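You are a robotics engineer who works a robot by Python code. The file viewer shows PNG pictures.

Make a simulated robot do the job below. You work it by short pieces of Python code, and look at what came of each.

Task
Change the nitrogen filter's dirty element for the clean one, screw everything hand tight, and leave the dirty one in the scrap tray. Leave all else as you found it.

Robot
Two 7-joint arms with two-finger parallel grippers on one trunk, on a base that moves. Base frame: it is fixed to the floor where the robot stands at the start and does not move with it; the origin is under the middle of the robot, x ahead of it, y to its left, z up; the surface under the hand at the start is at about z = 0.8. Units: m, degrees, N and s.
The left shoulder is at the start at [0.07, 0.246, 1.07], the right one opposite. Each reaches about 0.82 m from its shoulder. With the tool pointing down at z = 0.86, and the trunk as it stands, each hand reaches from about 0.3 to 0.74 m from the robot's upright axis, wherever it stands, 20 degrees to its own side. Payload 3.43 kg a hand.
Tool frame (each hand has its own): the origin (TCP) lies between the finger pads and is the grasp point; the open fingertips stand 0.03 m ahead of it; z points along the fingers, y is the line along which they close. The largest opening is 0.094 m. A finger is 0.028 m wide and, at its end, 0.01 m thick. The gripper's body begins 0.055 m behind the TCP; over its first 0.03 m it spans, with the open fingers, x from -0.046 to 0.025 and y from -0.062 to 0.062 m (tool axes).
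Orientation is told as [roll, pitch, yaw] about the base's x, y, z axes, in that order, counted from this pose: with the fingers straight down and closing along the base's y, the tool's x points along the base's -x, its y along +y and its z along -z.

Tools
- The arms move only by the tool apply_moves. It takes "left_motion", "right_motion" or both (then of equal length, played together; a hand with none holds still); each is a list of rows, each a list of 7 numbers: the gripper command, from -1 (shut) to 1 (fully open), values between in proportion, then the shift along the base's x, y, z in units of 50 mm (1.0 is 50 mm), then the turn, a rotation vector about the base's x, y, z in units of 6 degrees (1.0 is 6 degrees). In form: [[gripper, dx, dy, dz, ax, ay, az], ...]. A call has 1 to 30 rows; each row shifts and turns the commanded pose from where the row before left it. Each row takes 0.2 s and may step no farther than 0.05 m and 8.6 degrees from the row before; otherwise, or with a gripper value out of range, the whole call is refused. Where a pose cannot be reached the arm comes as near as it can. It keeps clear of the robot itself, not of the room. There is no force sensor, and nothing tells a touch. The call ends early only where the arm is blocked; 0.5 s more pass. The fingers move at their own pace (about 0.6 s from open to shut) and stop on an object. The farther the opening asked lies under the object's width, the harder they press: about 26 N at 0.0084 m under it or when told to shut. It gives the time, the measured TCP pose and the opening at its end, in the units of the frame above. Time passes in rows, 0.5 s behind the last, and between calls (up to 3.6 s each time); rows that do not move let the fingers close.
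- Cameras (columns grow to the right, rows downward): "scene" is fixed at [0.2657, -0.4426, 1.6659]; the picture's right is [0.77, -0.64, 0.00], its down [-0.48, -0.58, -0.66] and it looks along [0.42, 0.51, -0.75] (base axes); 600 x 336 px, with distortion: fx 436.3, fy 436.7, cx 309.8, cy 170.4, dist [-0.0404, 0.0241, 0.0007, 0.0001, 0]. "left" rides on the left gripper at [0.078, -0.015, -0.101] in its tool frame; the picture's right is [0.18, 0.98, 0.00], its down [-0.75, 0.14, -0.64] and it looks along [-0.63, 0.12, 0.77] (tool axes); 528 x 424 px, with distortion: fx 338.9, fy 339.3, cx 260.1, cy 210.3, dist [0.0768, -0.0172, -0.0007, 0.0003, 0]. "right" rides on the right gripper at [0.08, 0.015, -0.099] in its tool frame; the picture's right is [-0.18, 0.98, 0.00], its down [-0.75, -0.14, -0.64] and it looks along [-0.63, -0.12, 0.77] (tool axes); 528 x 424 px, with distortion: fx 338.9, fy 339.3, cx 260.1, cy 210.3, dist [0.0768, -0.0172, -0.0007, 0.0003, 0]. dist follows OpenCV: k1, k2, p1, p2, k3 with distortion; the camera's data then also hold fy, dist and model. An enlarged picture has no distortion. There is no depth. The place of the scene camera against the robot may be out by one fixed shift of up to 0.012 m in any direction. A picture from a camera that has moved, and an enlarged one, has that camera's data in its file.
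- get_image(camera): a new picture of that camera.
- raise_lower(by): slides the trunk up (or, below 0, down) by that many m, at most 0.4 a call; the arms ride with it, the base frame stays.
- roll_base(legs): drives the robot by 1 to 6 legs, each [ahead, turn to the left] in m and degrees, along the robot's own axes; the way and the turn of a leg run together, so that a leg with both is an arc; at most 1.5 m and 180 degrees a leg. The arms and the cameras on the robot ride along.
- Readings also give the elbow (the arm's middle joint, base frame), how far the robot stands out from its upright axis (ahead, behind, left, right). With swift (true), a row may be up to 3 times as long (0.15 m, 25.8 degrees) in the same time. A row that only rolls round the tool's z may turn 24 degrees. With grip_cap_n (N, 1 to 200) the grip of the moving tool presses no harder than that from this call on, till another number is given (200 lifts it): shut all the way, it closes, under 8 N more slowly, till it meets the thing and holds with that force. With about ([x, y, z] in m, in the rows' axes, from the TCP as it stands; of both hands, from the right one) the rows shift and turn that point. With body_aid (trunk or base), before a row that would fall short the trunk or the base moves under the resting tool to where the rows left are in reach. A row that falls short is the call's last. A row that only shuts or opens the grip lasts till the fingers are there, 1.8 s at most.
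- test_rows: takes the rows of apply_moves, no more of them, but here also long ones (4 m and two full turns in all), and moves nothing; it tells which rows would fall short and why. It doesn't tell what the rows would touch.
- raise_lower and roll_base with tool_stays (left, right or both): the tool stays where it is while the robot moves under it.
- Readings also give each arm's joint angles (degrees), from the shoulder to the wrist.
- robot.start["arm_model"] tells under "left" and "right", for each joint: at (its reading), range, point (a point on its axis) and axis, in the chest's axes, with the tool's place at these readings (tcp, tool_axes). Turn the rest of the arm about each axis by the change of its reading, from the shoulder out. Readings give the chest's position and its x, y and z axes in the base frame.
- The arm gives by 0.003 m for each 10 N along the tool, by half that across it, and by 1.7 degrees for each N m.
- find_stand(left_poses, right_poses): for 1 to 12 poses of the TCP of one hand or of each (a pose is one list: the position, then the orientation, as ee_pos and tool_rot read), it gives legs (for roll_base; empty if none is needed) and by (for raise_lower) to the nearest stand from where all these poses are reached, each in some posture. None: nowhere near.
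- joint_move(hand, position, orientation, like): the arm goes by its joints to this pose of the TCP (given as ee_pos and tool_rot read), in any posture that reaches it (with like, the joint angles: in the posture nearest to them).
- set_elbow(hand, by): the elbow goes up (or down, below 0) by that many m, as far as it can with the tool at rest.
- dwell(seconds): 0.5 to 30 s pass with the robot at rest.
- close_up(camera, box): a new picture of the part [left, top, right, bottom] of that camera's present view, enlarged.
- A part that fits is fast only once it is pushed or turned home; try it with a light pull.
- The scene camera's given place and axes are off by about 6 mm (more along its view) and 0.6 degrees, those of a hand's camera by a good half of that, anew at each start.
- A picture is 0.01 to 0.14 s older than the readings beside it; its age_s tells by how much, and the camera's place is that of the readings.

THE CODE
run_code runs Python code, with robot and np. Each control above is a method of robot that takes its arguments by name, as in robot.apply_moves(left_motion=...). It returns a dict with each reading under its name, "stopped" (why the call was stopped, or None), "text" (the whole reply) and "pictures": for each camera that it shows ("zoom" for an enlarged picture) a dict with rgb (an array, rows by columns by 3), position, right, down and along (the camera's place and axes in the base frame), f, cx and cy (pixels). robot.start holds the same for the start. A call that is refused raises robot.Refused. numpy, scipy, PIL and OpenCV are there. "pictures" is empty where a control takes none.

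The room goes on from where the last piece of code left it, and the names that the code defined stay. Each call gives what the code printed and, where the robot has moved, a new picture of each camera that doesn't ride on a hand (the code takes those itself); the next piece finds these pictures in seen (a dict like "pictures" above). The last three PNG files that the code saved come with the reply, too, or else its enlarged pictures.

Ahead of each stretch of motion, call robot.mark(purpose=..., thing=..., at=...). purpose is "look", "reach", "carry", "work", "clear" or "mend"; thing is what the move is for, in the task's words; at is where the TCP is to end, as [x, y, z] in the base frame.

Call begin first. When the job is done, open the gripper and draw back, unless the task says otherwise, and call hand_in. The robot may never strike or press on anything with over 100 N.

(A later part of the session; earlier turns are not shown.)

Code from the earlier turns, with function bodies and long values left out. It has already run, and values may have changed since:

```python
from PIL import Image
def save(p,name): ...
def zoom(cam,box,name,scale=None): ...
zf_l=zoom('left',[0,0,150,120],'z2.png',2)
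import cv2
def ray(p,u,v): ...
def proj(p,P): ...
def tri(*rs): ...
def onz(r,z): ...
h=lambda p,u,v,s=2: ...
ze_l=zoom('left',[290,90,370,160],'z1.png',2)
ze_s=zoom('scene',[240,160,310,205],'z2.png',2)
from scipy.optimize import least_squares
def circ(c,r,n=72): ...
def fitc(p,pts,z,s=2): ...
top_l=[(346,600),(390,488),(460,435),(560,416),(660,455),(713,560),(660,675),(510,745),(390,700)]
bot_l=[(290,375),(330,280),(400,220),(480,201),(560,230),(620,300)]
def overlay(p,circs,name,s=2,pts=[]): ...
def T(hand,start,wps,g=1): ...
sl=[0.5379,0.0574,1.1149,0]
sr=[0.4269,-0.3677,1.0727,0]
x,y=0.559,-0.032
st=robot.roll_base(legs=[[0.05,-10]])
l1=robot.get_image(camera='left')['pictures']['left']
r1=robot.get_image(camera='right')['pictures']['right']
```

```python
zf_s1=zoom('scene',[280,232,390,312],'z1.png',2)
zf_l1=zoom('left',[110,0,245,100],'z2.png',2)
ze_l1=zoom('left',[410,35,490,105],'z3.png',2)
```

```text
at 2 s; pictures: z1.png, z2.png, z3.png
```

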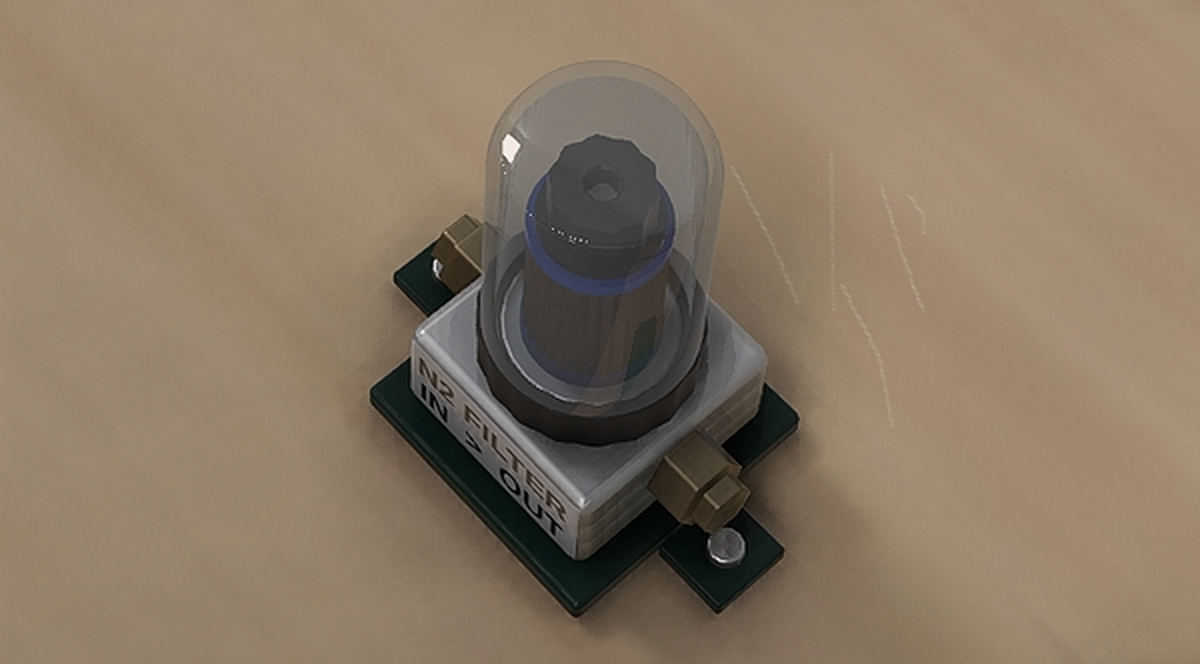

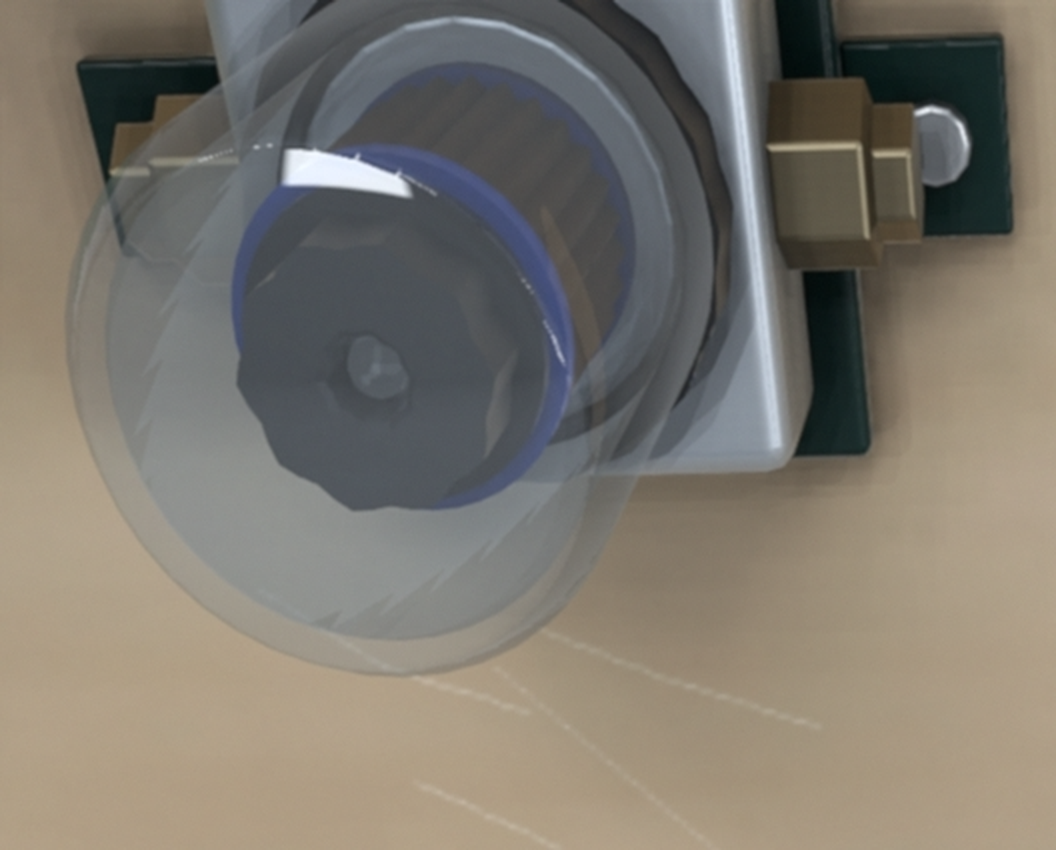

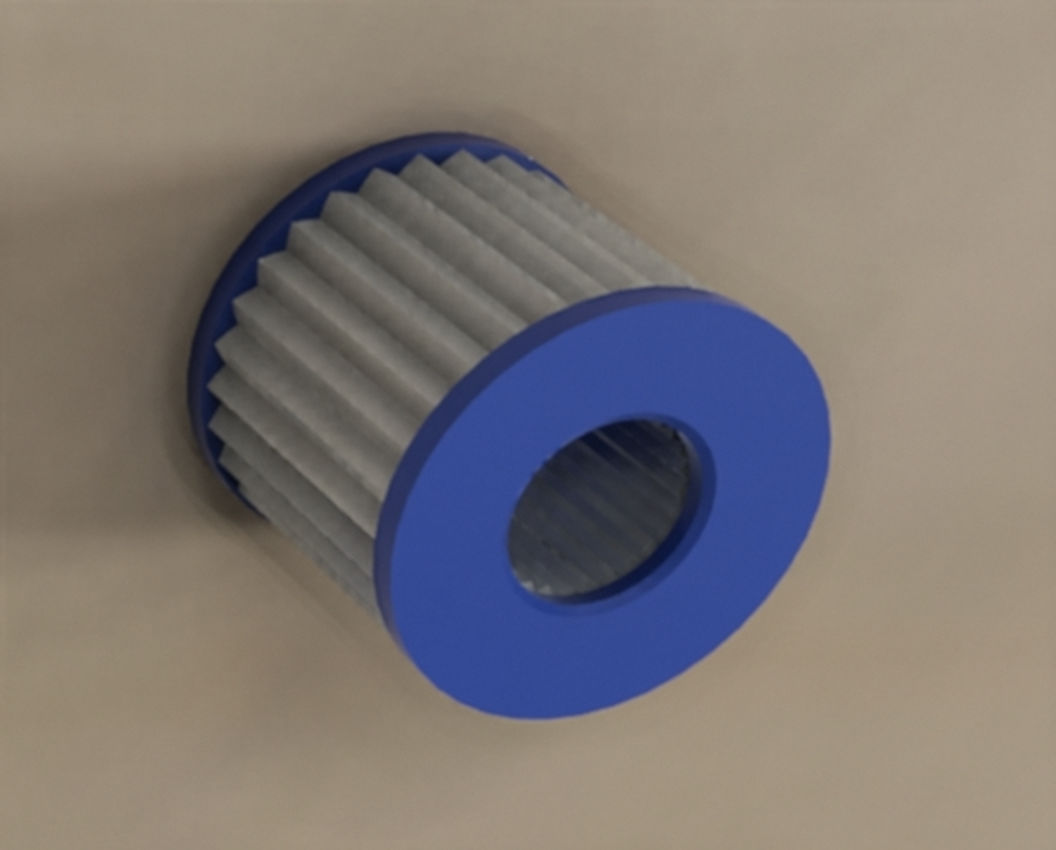

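```python
from scipy.spatial.transform import Rotation as Ro
last=st
cmd={'left':np.array([*st['left_ee_pos'],st['left_tool_rot'][2]],float),'right':np.array([*st['right_ee_pos'],st['right_tool_rot'][2]],float)}
grip={'left':1.0,'right':1.0}
def seg(c,w,g0,g1,v=0.035,om=8.4,n=None,ease=False):
    d=np.array(w,float)-c
    if n is None: n=int(max(1,np.ceil(np.linalg.norm(d[:3])/v-1e-9),np.ceil(abs(d[3])/om-1e-9)))
    s=np.linspace(0,1,n+1)
    return [[g0+(g1-g0)*s[i+1],*(d[:3]*(s[i+1]-s[i])/.05),0,0,d[3]*(s[i+1]-s[i])/6] for i in range(n)]
def plan(hand,wps):
    c=cmd[hand].copy(); g=grip[hand]; rows=[]
    for w in wps:
        o=w[4] if len(w)>4 else {}
        o=dict(o); g1=o.pop('g',g)
        rows+=seg(c,w[:4],g,g1,**o); c=np.array(w[:4],float); g=g1
    return rows,c,g
def show(r,hands=('left','right')):
    for hd in hands:
        print(hd,'t',r['t'],'pos',r[hd+'_ee_pos'],'rot',r[hd+'_tool_rot'],'gap',r[hd+'_finger_gap'],'j',r[hd+'_joint angles'],'| cmd',cmd[hd].round(4), 'err mm',((np.array(r[hd+'_ee_pos'])-cmd[hd][:3])*1000).round(1),'dyaw',round((r[hd+'_tool_rot'][2]-cmd[hd][3]+180)%360-180,1))
    if r['stopped']: print('STOPPED',r['stopped'],r['text'])
def go(left=None,right=None,test=False,**kw):
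    global last
    P={k:plan(k,w) for k,w in (('left',left),('right',right)) if w}
    n=max(len(p[0]) for p in P.values())
    a={k+'_motion':[[float(x) for x in r] for r in p[0]+[[p[2],0,0,0,0,0,0]]*(n-len(p[0]))] for k,p in P.items()}
    if test: print(n,robot.test_rows(**a)['text']); return
    assert n<=30,n
    r=robot.apply_moves(**a,**kw); last=r
    for k,p in P.items(): cmd[k]=p[1]; grip[k]=p[2]
    show(r,list(P)); return r
def pic(cam,name=None,s=2):
    p=robot.get_image(camera=cam)['pictures'][cam]
    if name:
        im=Image.fromarray(np.asarray(p['rgb']).astype('uint8')); im.resize((im.width*s,im.height*s),Image.LANCZOS).save(name)
    return p
print('rod top',tri(h(zf_l,232,458),h(zf_l1,378,368)), tri(h(zf_l,232,458),h(zf_l1,378,368),h(zf_s1,603,191)))
print('tabA',tri(h(zf_l,990,208),h(zf_l1,1001,36)),tri(h(zf_l,990,208),h(zf_l1,1001,36),h(zf_s1,394,273)))
print('clean',tri(h(ze_l,532,582),h(ze_l1,610,514)))
AX=np.array([0.595,-0.133])
go(left=[[0.595,-0.10,1.02,-120],[*AX,0.965,-225]],test=True)
robot.mark(purpose='reach',thing='filter bowl',at=[*AX,0.895])
go(left=[[0.595,-0.105,1.02,-120]])
l2=pic('left','l.png')
```

```text
rod top (array([ 0.5901, -0.1255,  0.9106]), [0.0008, 0.0008]) (array([ 0.5935, -0.1315,  0.8958]), [0.0034, 0.0015, 0.0029])
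tabA (array([ 0.5777, -0.0657,  0.7948]), [0.0008, 0.0008]) (array([ 0.5797, -0.0679,  0.7807]), [0.0026, 0.0012, 0.0019])
clean (array([0.6406, 0.1648, 0.8421]), [0.001, 0.001])
27 every row is in reach
left t 4.8 pos [0.5948, -0.1052, 1.0202] rot [-0.1, 0.0, -120.1] gap 0.0941 j [129.7, -0.8, 50.4, 63.4, -6.9, -97.3, -35.4] | cmd [ 5.95e-01 -1.05e-01  1.02e+00 -1.20e+02] err mm [-0.2 -0.2  0.2] dyaw -0.1
at 5 s; pictures: scene, l.png
```

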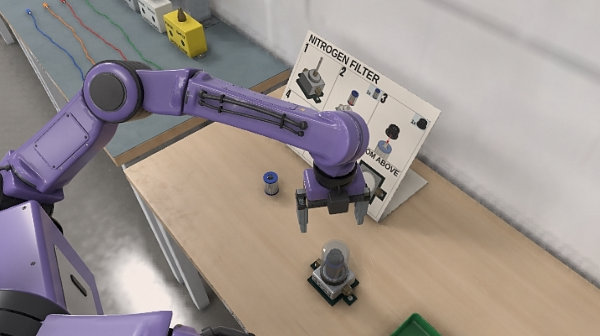

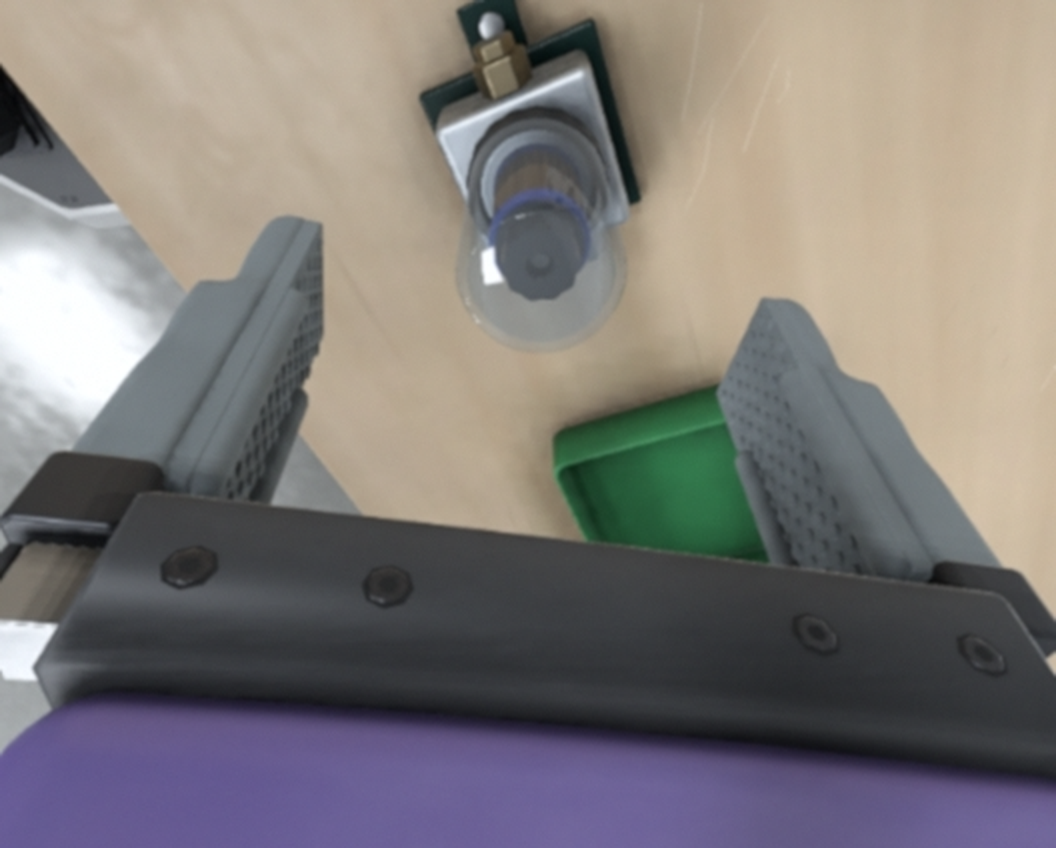

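```python
zf_l2=zoom('left',[170,0,400,185],'z1.png',2)
go(left=[[*AX,0.965,-240]])
zf_l3=zoom('left',[150,0,420,240],'z2.png',2)
l3=pic('left','l.png')
```

```text
left t 8.3 pos [0.5941, -0.1346, 0.9643] rot [-0.1, -0.2, 119.9] gap 0.0941 j [109.2, 2.2, 74.9, 60.9, -32.8, -106.2, -140.6] | cmd [ 5.95e-01 -1.33e-01  9.65e-01 -2.40e+02] err mm [-0.9 -1.6 -0.7] dyaw -0.1
at 8 s; pictures: scene, z1.png, z2.png, l.png
```

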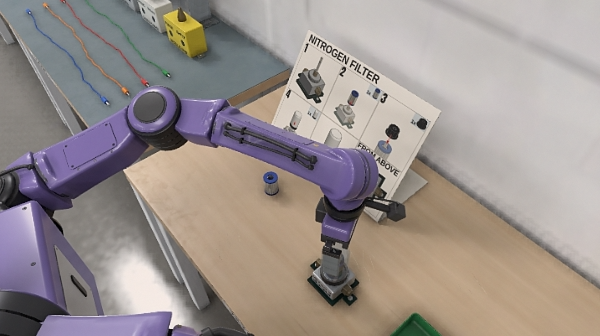

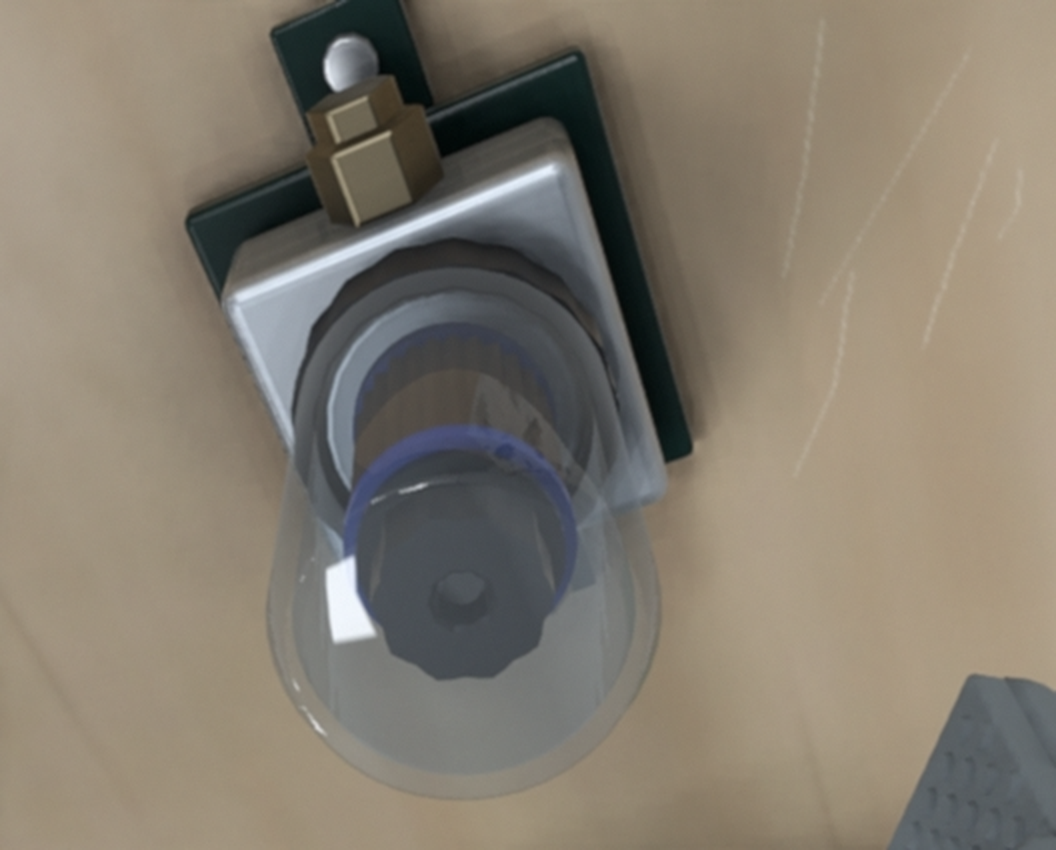

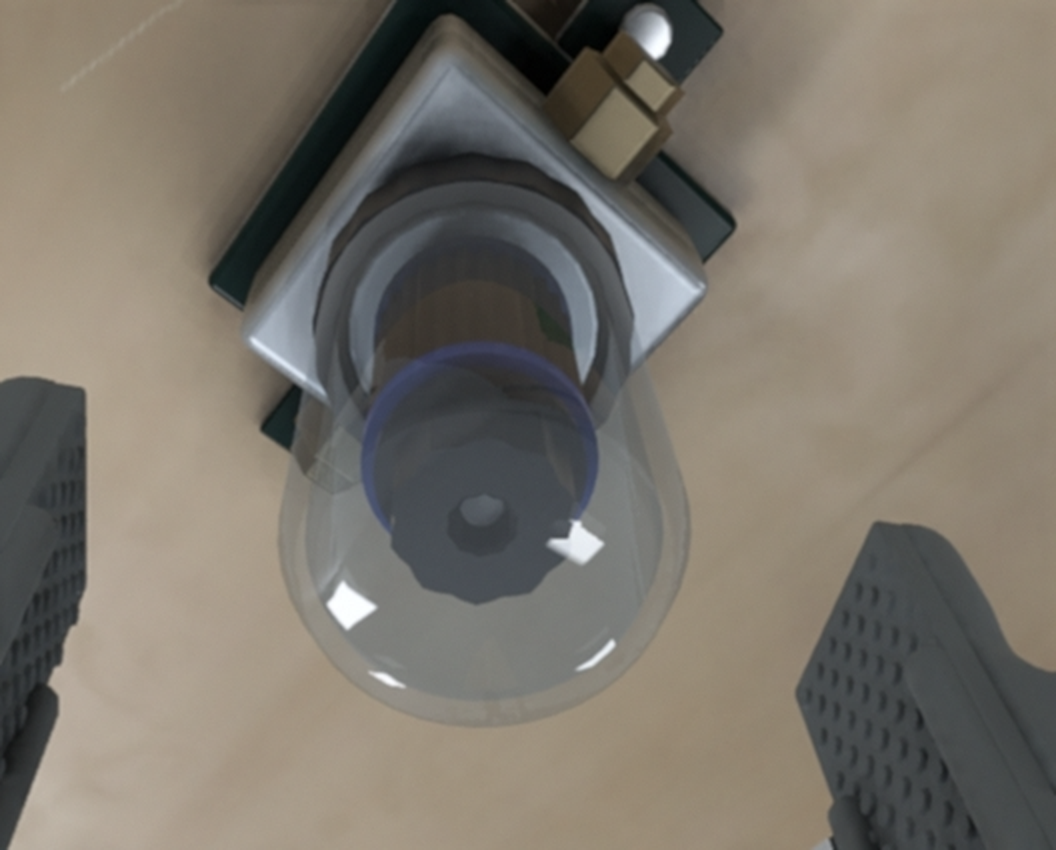

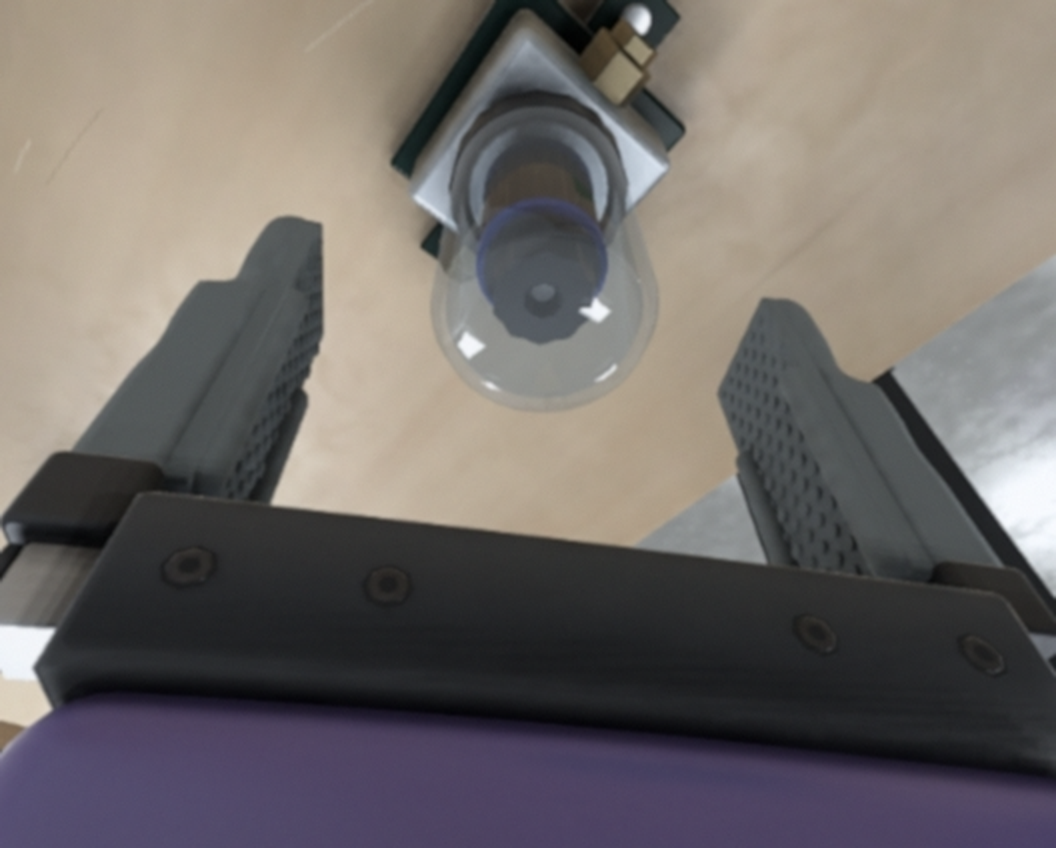

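```python
OBS=[] # (cam, picture, {name:(u,v)})
def add(cam,p,d,s=2): OBS.append((cam,p,{k:((u+.5)/s-.5,(v+.5)/s-.5) for k,(u,v) in d.items()}))
add('left',zf_l,dict(rod=(232,458),tA=(990,208),tB=(997,368),pPP=(866,524),tC=(137,72),bP=(918,290),s1a=(825,744),s1b=(570,621),s2b=(527,647),s3a=(557,688),s4b=(454,733)))
add('left',zf_l1,dict(rod=(378,368),tA=(1001,36),tB=(1010,232),pPP=(868,450),tC=(80,62),bP=(935,145),s1a=(820,726),s1b=(545,632),s2b=(497,668),s3a=(530,712),s4b=(419,784)))
add('left',zf_l2,dict(rod=(462,587),tA=(273,33),pMP=(188,218),pPP=(580,52),pPM=(691,450),bP=(351,63),s1a=(822,20),s1b=(785,277),s2b=(822,303),s3a=(851,273),s3b=(797,476),s4a=(996,141),s4b=(925,347)))
add('left',zf_l3,dict(rod=(482,509),tC=(722,30),tB=(262,428),pPP=(210,282),pMM=(735,225),bM=(648,33),s1a=(62,91)))
add('scene',zf_s1,dict(rod=(603,191),tA=(394,273),pMP=(371,391),pMM=(577,609),pPM=(798,418),tC=(718,606),bM=(727,546),s1a=(732,167),s1b=(797,302),s2b=(833,310),s3a=(842,286),s3b=(892,425),s4a=(881,186),s4b=(923,310)))
add('left',ze_l,dict(clean=(532,582))); add('left',ze_l1,dict(clean=(610,514))); add('scene',ze_s,dict(clean=(532,253)))
CAL={k:np.zeros(6) for k in ('left','right','scene')}
def corr(p,dl,dn=None):
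    M=np.stack([p['right'],p['down'],p['along']],1).astype(float)
    M=Ro.from_matrix(M).as_matrix()
    pos=np.array(p['position'])+M@dl[:3]; M=M@Ro.from_rotvec(dl[3:]).as_matrix()
    if dn is not None: pos=pos+dn[:3]; M=Ro.from_rotvec(dn[3:]).as_matrix()@M
    q=dict(p); q.update(position=pos,right=M[:,0],down=M[:,1],along=M[:,2]); return q
def BA(verbose=True):
    global PTS,CAL
    names=sorted({k for _,_,d in OBS for k in d}); names=[n for n in names if sum(n in d for _,_,d in OBS)>=2]
    cams=['left','right','scene']
    keys=[]
    for c,p,d in OBS:
        k=(c,tuple(np.round(p['position'],4)))
        if k not in keys: keys.append(k)
    X0=np.concatenate([np.zeros(18+6*len(keys))]+[tri(*[ray(p,*d[n]) for _,p,d in OBS if n in d])[0] for n in names])
    o=18+6*len(keys)
    def res(x,det=False):
        P={n:x[o+3*i:o+3*i+3] for i,n in enumerate(names)}; r=[];D=[]
        for c,p,d in OBS:
            j=keys.index((c,tuple(np.round(p['position'],4))))
            q=corr(p,x[6*cams.index(c):][:6],x[18+6*j:][:6])
            ns=[n for n in d if n in P]
            if not ns: continue
            e=(proj(q,np.array([P[n] for n in ns]))-np.array([d[n] for n in ns]))/p['f']/0.0009
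            r.append(e.ravel()); D.append((c,{n:round(float(np.linalg.norm(v)),1) for n,v in zip(ns,e)}))
        for i,c in enumerate(cams):
            s=(0.006,0.6) if c=='scene' else (0.003,0.3)
            r.append(x[6*i:6*i+3]/s[0]); r.append(x[6*i+3:6*i+6]/np.radians(s[1]))
        for j,k in enumerate(keys):
            s=(1e-5,1e-3) if k[0]=='scene' else (0.0006,0.08)
            r.append(x[18+6*j:][:3]/s[0]); r.append(x[21+6*j:][:3]/np.radians(s[1]))
        return D if det else np.concatenate(r)
    S=least_squares(res,X0,x_scale=1e-3,loss='soft_l1',f_scale=2); x=S.x
    C=np.linalg.inv(S.jac.T@S.jac); sd=np.sqrt(np.diag(C))
    CAL={c:x[6*i:6*i+6] for i,c in enumerate(cams)}
    PTS={n:x[o+3*i:o+3*i+3] for i,n in enumerate(names)}
    if verbose:
        for c in cams: print(c,(CAL[c][:3]*1e3).round(1),np.degrees(CAL[c][3:]).round(2))
        for i,n in enumerate(names): print(n,PTS[n].round(4),(sd[o+3*i:o+3*i+3]*1e3).round(1))
        for d in res(x,True): print(d)
        print([(x[18+6*j:][:3]*1e3).round(1) for j in range(len(keys))])
BA()
C=lambda cam,p: corr(p,CAL[cam])
print('plate centre',(PTS['pPP']+PTS['pMM'])/2,(PTS['pPM']+PTS['pMP'])/2,(PTS['tB']+PTS['tC'])/2)
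```

```text
left [-4.2 -0.8 -1.8] [-0.   -0.01  0.3 ]
right [ 0. -0.  0.] [0. 0. 0.]
scene [-2.5 -0.6  5.1] [ 0.36  0.03 -0.11]
bM [ 0.5901 -0.1832  0.8024] [0.7 0.7 3.9]
bP [ 0.5877 -0.0778  0.8024] [0.5 0.5 3.7]
clean [0.6386 0.1598 0.8466] [1.5 1.5 4. ]
pMM [ 0.5502 -0.1704  0.8005] [0.8 0.7 3.8]
pMP [ 0.5487 -0.0916  0.8002] [0.6 0.6 3.8]
pPM [ 0.629  -0.1685  0.8007] [0.7 0.8 3.8]
pPP [ 0.6272 -0.0899  0.8004] [0.5 0.5 3.6]
rod [ 0.5887 -0.1302  0.9088] [0.4 0.5 3.3]
s1a [ 0.6699 -0.1007  0.7954] [0.6 0.6 3.6]
s1b [ 0.6549 -0.1422  0.7958] [0.7 0.7 3.8]
s2b [ 0.661  -0.1502  0.7951] [0.7 0.7 3.8]
s3a [ 0.6675 -0.1461  0.7955] [0.8 0.7 3.8]
s3b [ 0.6494 -0.1841  0.7953] [0.8 0.9 3.9]
s4a [ 0.6973 -0.1315  0.7955] [0.9 0.8 4. ]
s4b [ 0.6792 -0.1655  0.7956] [0.8 0.8 3.8]
tA [ 0.5757 -0.0688  0.7969] [0.5 0.5 3.7]
tB [ 0.5989 -0.0682  0.7982] [0.5 0.5 3.6]
tC [ 0.5787 -0.1925  0.7984] [0.7 0.7 3.6]
('left', {'rod': 0.6, 'tA': 1.0, 'tB': 0.9, 'pPP': 0.8, 'tC': 0.3, 'bP': 2.3, 's1a': 0.4, 's1b': 0.4, 's2b': 0.6, 's3a': 0.3, 's4b': 0.8})
('left', {'rod': 0.7, 'tA': 0.1, 'tB': 0.9, 'pPP': 0.7, 'tC': 0.4, 'bP': 0.7, 's1a': 0.8, 's1b': 1.2, 's2b': 0.4, 's3a': 0.3, 's4b': 0.5})
('left', {'rod': 0.3, 'tA': 0.7, 'pMP': 0.1, 'pPP': 0.2, 'pPM': 0.1, 'bP': 2.1, 's1a': 0.3, 's1b': 0.7, 's2b': 0.4, 's3a': 0.3, 's3b': 0.1, 's4a': 0.0, 's4b': 0.7})
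('left', {'rod': 0.3, 'tC': 0.2, 'tB': 0.5, 'pPP': 0.2, 'pMM': 0.1, 'bM': 0.0, 's1a': 0.5})
('scene', {'rod': 0.2, 'tA': 1.7, 'pMP': 0.2, 'pMM': 0.5, 'pPM': 0.3, 'tC': 0.4, 'bM': 0.0, 's1a': 0.3, 's1b': 0.4, 's2b': 0.2, 's3a': 0.6, 's3b': 0.3, 's4a': 0.0, 's4b': 0.3})
('left', {'clean': 0.1})
('left', {'clean': 0.2})
('scene', {'clean': 0.6})
[array([-0.3, -0.1, -0.4]), array([0.2, 0.2, 0.7]), array([-0.1, -0.1, -0.1]), array([ 0.2,  0. , -0.1]), array([ 0.,  0., -0.])]
plate centre [ 0.58869445 -0.1301527   0.80046436] [ 0.58888207 -0.13007984  0.80042712] [ 0.58883813 -0.13037786  0.79830932]
at 8 s; pictures: none, as the robot has not moved
```

```python
AX=np.array([0.5888,-0.1302])
def rz(cam,p,pts,s=2,ax=None):
    # fit radius and height of a circle about the filter axis
    ax=AX if ax is None else ax
    q=C(cam,p)
    f=lambda x:[np.linalg.norm(onz(h(q,u,v,s),x[1])[:2]-ax)-x[0] for u,v in pts]
    def f(x):
        out=[]
        for u,v in pts:
            o,d=h(q,u,v,s); P=o+d*(x[1]-o[2])/d[2]; out.append(np.linalg.norm(P[:2]-ax)-x[0])
        return out
    S=least_squares(f,[0.02,0.88]); return S.x.round(4),np.round(np.abs(S.fun).max(),4)
print('bowl top l3',rz('left',zf_l3,[(278,540),(300,625),(370,695),(485,727),(600,693),(668,615),(691,525)]))
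print('bowl top l2',rz('left',zf_l2,[(266,615),(290,705),(365,775),(465,799),(570,770),(640,690),(661,605)]))
print('bowl top s',rz('scene',zf_s1,[(485,170),(510,103),(555,70),(605,60),(660,73),(705,115),(724,175)]))
print('ring bottom l3',rz('left',zf_l3,[(330,255),(385,182),(475,154),(565,183),(615,245)]))
print('ring bottom s',rz('scene',zf_s1,[(478,355),(520,418),(595,446),(665,425),(706,365)]))
print('cap l3',rz('left',zf_l3,[(362,460),(395,378),(480,342),(565,378),(599,460),(583,518),(385,525)]))
print('cap s',rz('scene',zf_s1,[(525,220),(545,268),(600,294),(655,270),(677,225)]))
print('nut l3',rz('left',zf_l3,[(391,545),(421,588),(478,604),(535,587)]),rz('left',zf_l2,[(385,650),(437,680),(493,677),(541,645)]),rz('scene',zf_s1,[(548,175),(565,146),(600,134),(637,143),(657,170)]))
print('block',tri(h(C('left',zf_l2),235,298),h(C('left',zf_l),681,97),h(C('scene',zf_s1),421,334)))
print('clean bottom',fitc(C('left',ze_l),bot_l,0.797),fitc(C('left',ze_l),top_l,0.8466))
def toolR(r,hand): 
    a=r[hand+'_tool_rot']; return Ro.from_euler('xyz',a,degrees=True).as_matrix()@np.diag([-1,1,-1.])
Rt=toolR(last,'left'); Pt=np.array(last['left_ee_pos'])
for q in (l3,C('left',l3)):
  for u,v in [(322,224),(323,335),(763,298),(718,395)]:
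    o,d=h(q,u,v); o=Rt.T@(o-Pt); d=Rt.T@d; yy=np.sign(u-540)*0.047
    print((o+d*(yy-o[1])/d[1]).round(4))
```

```text
bowl top l3 (array([0.0273, 0.9247]), np.float64(0.0005))
bowl top l2 (array([0.0276, 0.9234]), np.float64(0.0005))
bowl top s (array([0.0281, 0.9217]), np.float64(0.0006))
ring bottom l3 (array([0.0288, 0.8372]), np.float64(0.0004))
ring bottom s (array([0.0295, 0.8371]), np.float64(0.0007))
cap l3 (array([0.0184, 0.8951]), np.float64(0.0008))
cap s (array([0.0183, 0.8932]), np.float64(0.0005))
nut l3 (array([0.0133, 0.9138]), np.float64(0.0003)) (array([0.0145, 0.9113]), np.float64(0.0)) (array([0.0133, 0.9131]), np.float64(0.0003))
block (array([ 0.5586, -0.1003,  0.833 ]), [0.0004, 0.001, 0.0007])
clean bottom (array([0.6395, 0.1602]), np.float64(0.0178), array([ 0.0001, -0.0004,  0.0002,  0.0003, -0.0004,  0.0001])) (array([0.6396, 0.1598]), np.float64(0.0179), array([-0.0001,  0.0001,  0.0002,  0.    , -0.0003,  0.0002, -0.0001,
        0.0002, -0.0002]))
[ 0.0052 -0.047   0.0466]
[-0.0249 -0.047   0.0468]
[0.0173 0.047  0.023 ]
[-0.0076  0.047   0.0223]
[ 0.0162 -0.047   0.0259]
[-0.0096 -0.047   0.0256]
[0.0138 0.047  0.0307]
[-0.013   0.047   0.0302]
at 8 s; pictures: none, as the robot has not moved
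```

```python
G=lambda w: w/0.094*2-1
robot.mark(purpose='reach',thing='filter bowl',at=[*AX,0.902])
go(left=[[*AX,0.94,-240,dict(n=2,g=G(0.082))],[*AX,0.902,-240,dict(n=3,g=G(0.072))]])
zg0=zoom('left',[130,0,430,270],'z1.png',2)
```

```text
left t 9.8 pos [0.5897, -0.1302, 0.9013] rot [-0.1, -0.2, 120.0] gap 0.0719 j [103.8, 4.1, 73.2, 65.8, -40.7, -98.4, -141.4] | cmd [ 5.888e-01 -1.302e-01  9.020e-01 -2.400e+02] err mm [ 0.9  0.  -0.7] dyaw 0.0
at 10 s; pictures: scene, z1.png
```

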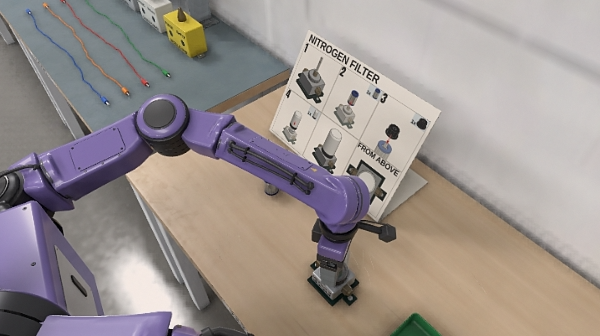

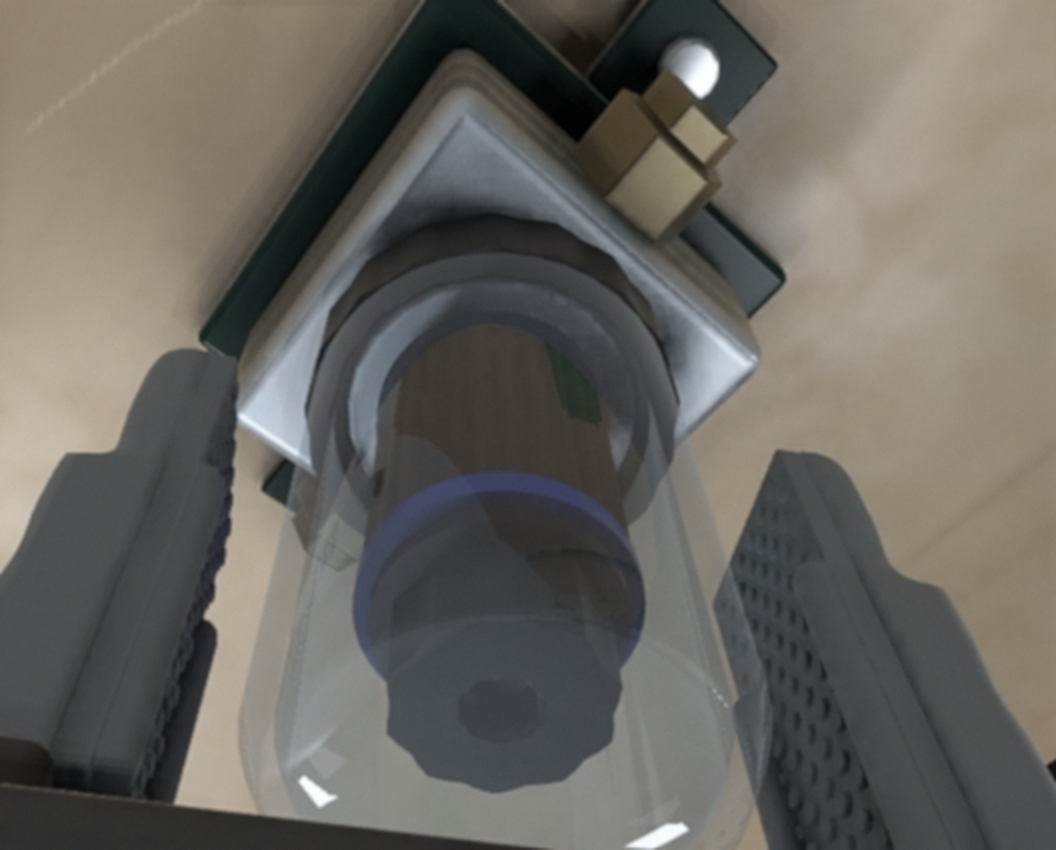

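```python
def setgrip(hand,g,**kw):
    global last
    r=robot.apply_moves(**{hand+'_motion':[[float(g),0,0,0,0,0,0]]},**kw); grip[hand]=g; last=r; show(r,[hand]); return r
setgrip('left',-1)
zg1=zoom('left',[130,0,430,270],'z1.png',2)
robot.mark(purpose='work',thing='filter bowl',at=[*AX,0.902])
go(left=[[*AX,0.9022,-200,dict(om=8)]])
zg2=zoom('left',[130,0,430,270],'z2.png',2)
```

```text
left t 10.8 pos [0.5894, -0.1299, 0.9017] rot [-0.1, -0.2, 119.9] gap 0.0556 j [103.9, 4.1, 73.2, 65.9, -40.7, -98.4, -141.4] | cmd [ 5.888e-01 -1.302e-01  9.020e-01 -2.400e+02] err mm [ 0.6  0.3 -0.3] dyaw -0.1
left t 12.4 pos [0.5894, -0.1301, 0.9029] rot [-0.1, -0.2, 159.8] gap 0.0556 j [108.0, 2.5, 66.1, 65.9, -35.7, -93.0, -105.3] | cmd [ 5.888e-01 -1.302e-01  9.022e-01 -2.000e+02] err mm [0.6 0.1 0.7] dyaw -0.2
at 12 s; pictures: scene, z1.png, z2.png
```

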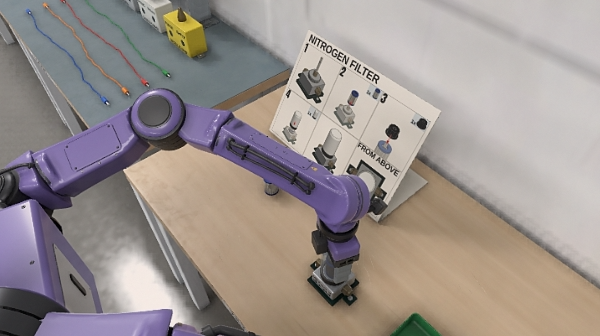

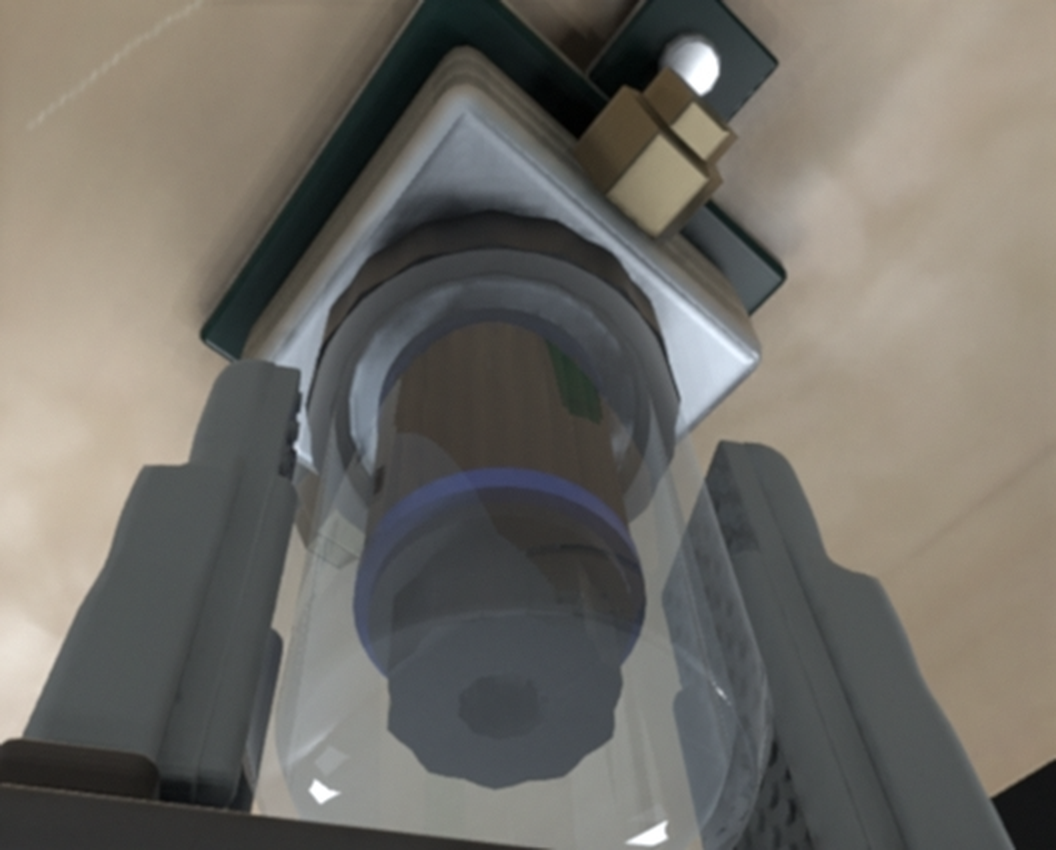

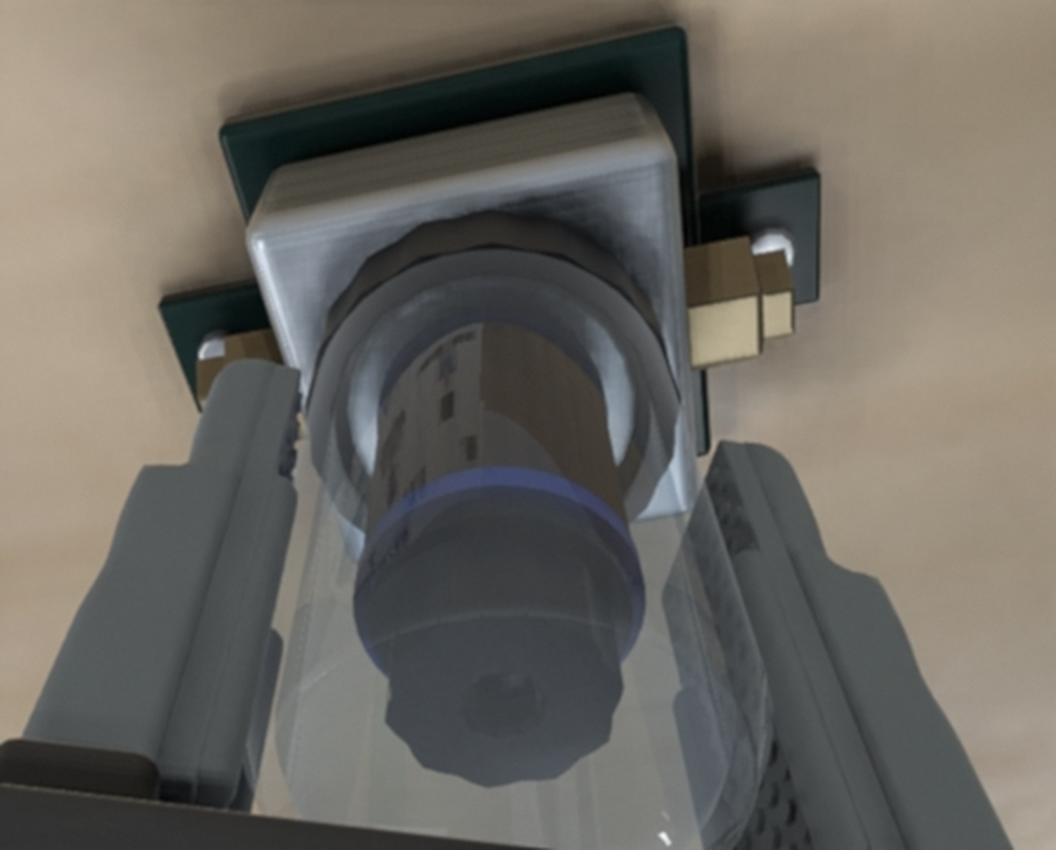

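```python
def unwrap(cam,p,z,r0,r1,a0=0,a1=360,ax=None,n=120,k=3):
    ax=AX if ax is None else ax
    q=C(cam,p); A=np.radians(np.arange(a0,a1,1/k)); Rr=np.linspace(r1,r0,n)
    aa,rr=np.meshgrid(A,Rr)
    P=np.stack([ax[0]+rr*np.cos(aa),ax[1]+rr*np.sin(aa),np.full(aa.shape,z)],-1).reshape(-1,3)
    uv=proj(q,P).reshape(*aa.shape,2).astype('float32')
    return cv2.remap(np.asarray(p['rgb']).astype('uint8'),uv[...,0],uv[...,1],cv2.INTER_CUBIC)
def stack(ims,name,gam=0.7):
    a=np.vstack(ims).astype(float); a=(255*(a/255)**gam).astype('uint8'); Image.fromarray(a).save(name)
zs2=zoom('scene',[295,245,375,305],'z1.png',2)
stack([unwrap('left',p,0.836,0.024,0.034,-130,50,k=6) for p in (zg1,zg2)]+[unwrap('scene',p,0.836,0.024,0.034,-220,-40,k=6) for p in (zf_s1,zs2)],'z2.png')
```

```text
at 12 s; pictures: z1.png, z2.png
```

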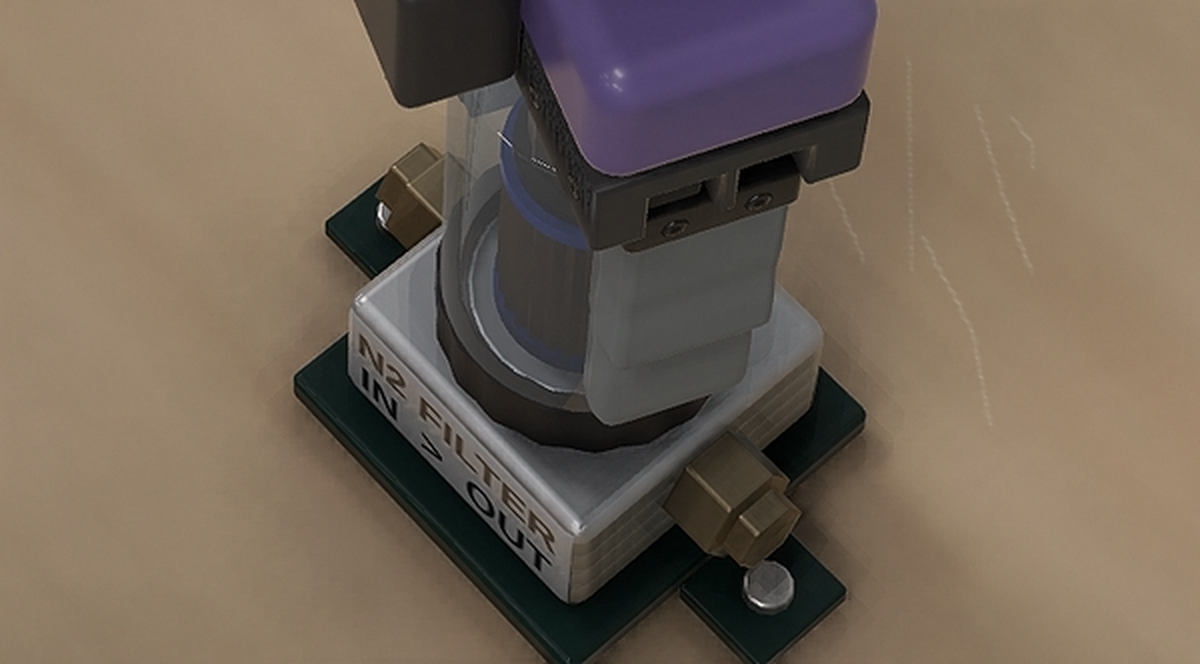

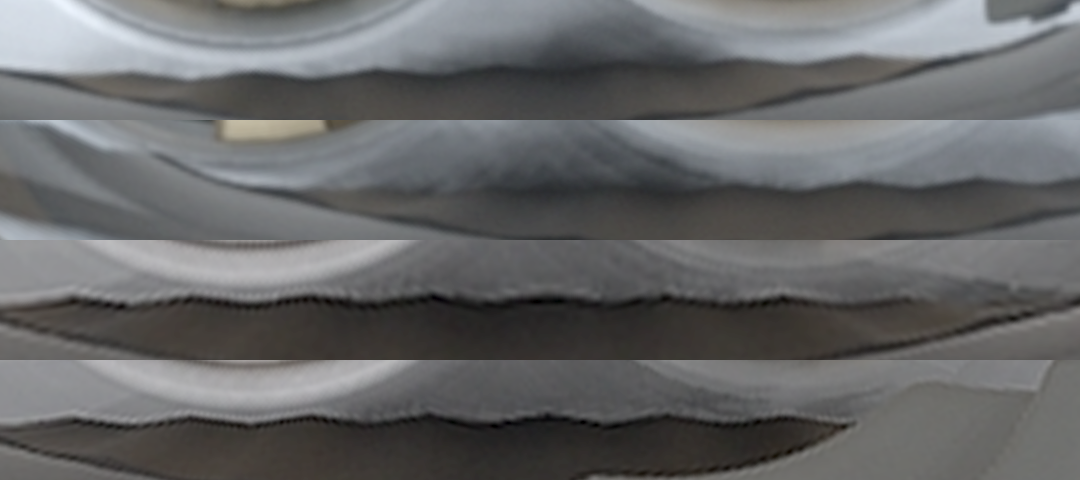

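```python
go(left=[[*AX,0.9030,-70,dict(om=16.5)]])
zg3=zoom('left',[130,0,430,270],'z3.png',2)
zs3=zoom('scene',[295,245,375,305],'z1.png',2)
stack([unwrap('left',p,0.836,0.024,0.034,a,a+180,k=6) for p,a in ((zg1,-130),(zg2,-110),(zg3,10))]+[unwrap('scene',p,0.836,0.024,0.034,-220,-40,k=6) for p in (zf_s1,zs2,zs3)],'z2.png')
```

```text
left t 14.6 pos [0.5887, -0.1306, 0.9038] rot [-0.1, -0.1, -69.9] gap 0.0556 j [124.0, -8.8, 39.7, 66.5, -8.8, -77.1, 6.8] | cmd [  0.5888  -0.1302   0.903  -70.    ] err mm [-0.1 -0.4  0.8] dyaw 0.1
at 15 s; pictures: scene, z3.png, z1.png, z2.png
```

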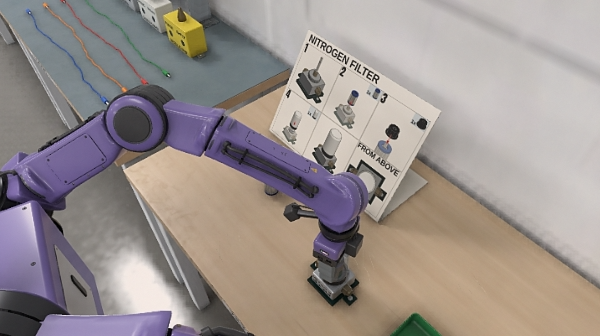

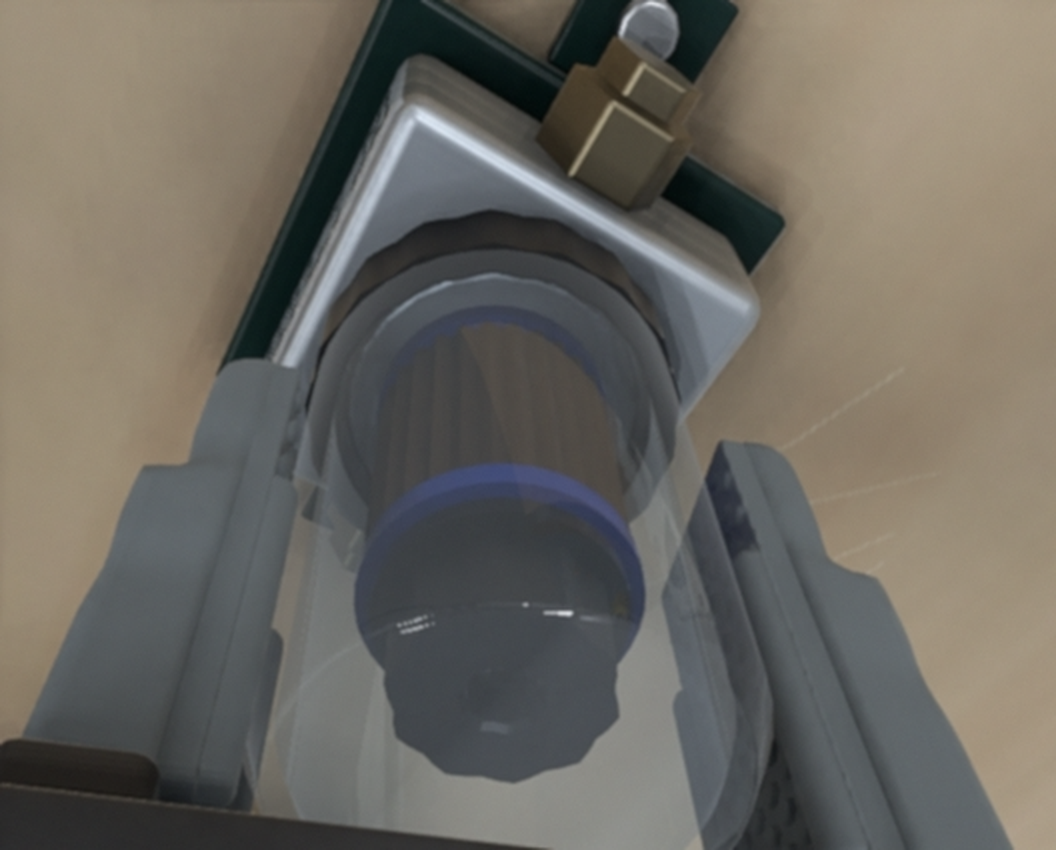

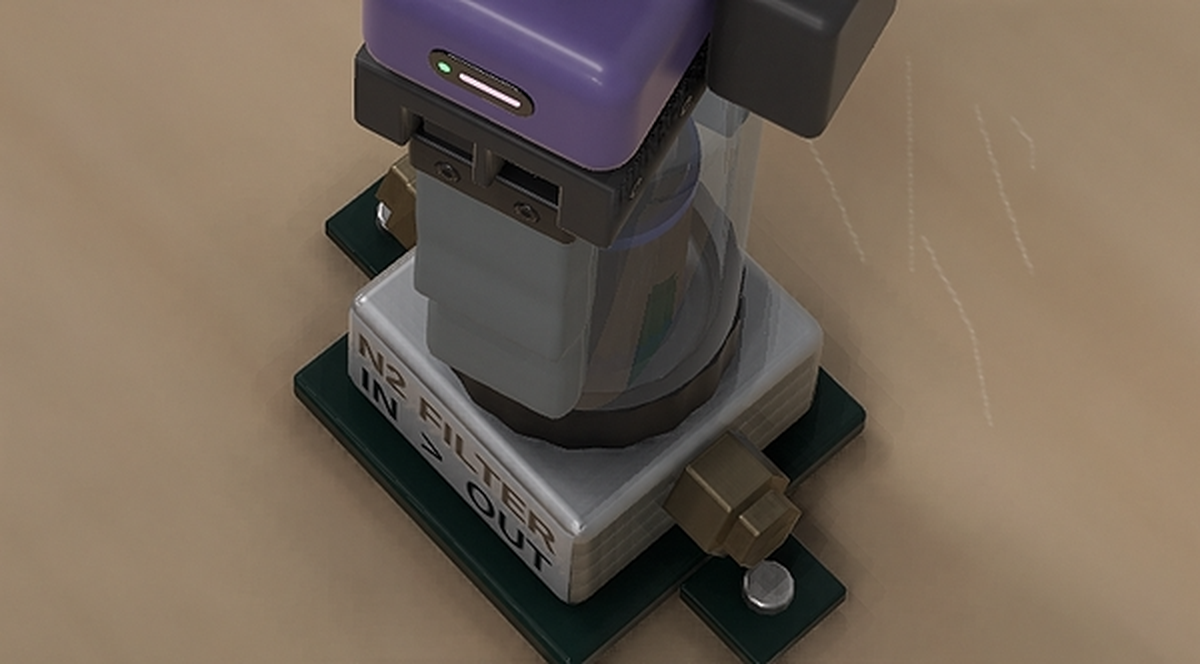

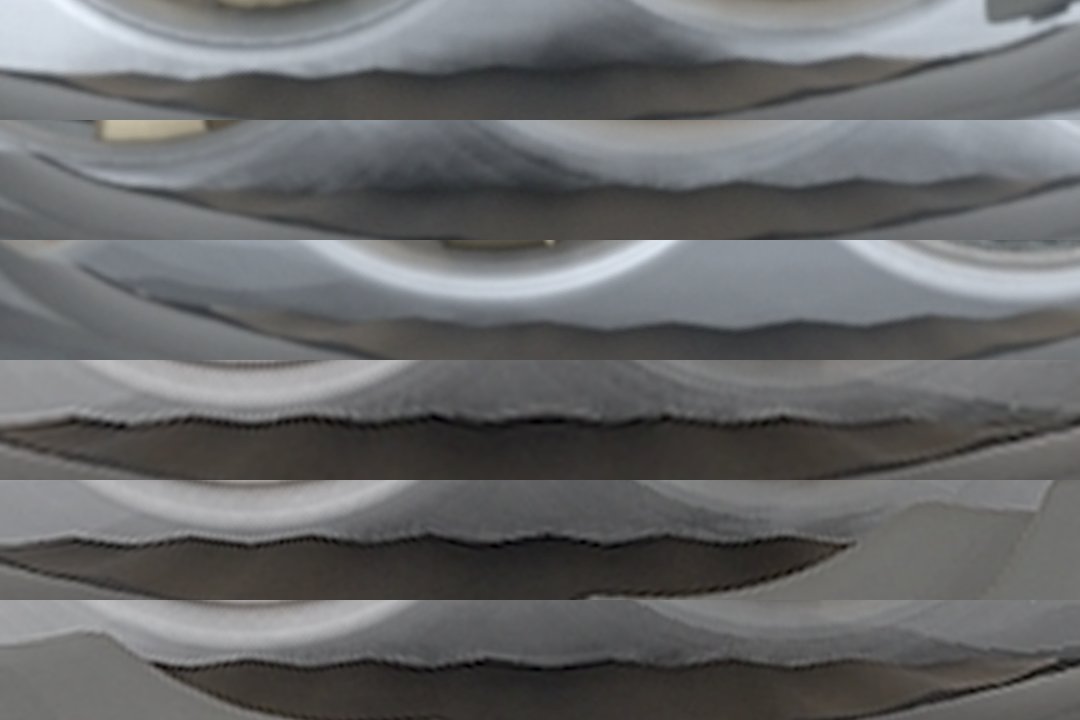

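```python
go(left=[[*AX,0.9065,90,dict(om=20)]],test=True)
go(left=[[*AX,0.9060,90,dict(om=20)]])
zg4=zoom('left',[130,0,430,270],'z3.png',2)
zs4=zoom('scene',[295,245,375,305],'z1.png',2)
stack([unwrap('scene',p,0.836,0.024,0.034,-220,-40,k=6) for p in (zf_s1,zs2,zs3,zs4)],'z2.png')
```

```text
8 every row is in reach
left t 16.7 pos [0.5883, -0.1319, 0.9042] rot [-0.1, -0.2, 90.2] gap 0.0556 j [130.3, -18.8, 25.2, 66.2, 11.3, -73.4, 155.4] | cmd [ 0.5888 -0.1302  0.906  90.    ] err mm [-0.5 -1.7 -1.8] dyaw 0.2
at 17 s; pictures: scene, z3.png, z1.png, z2.png
```

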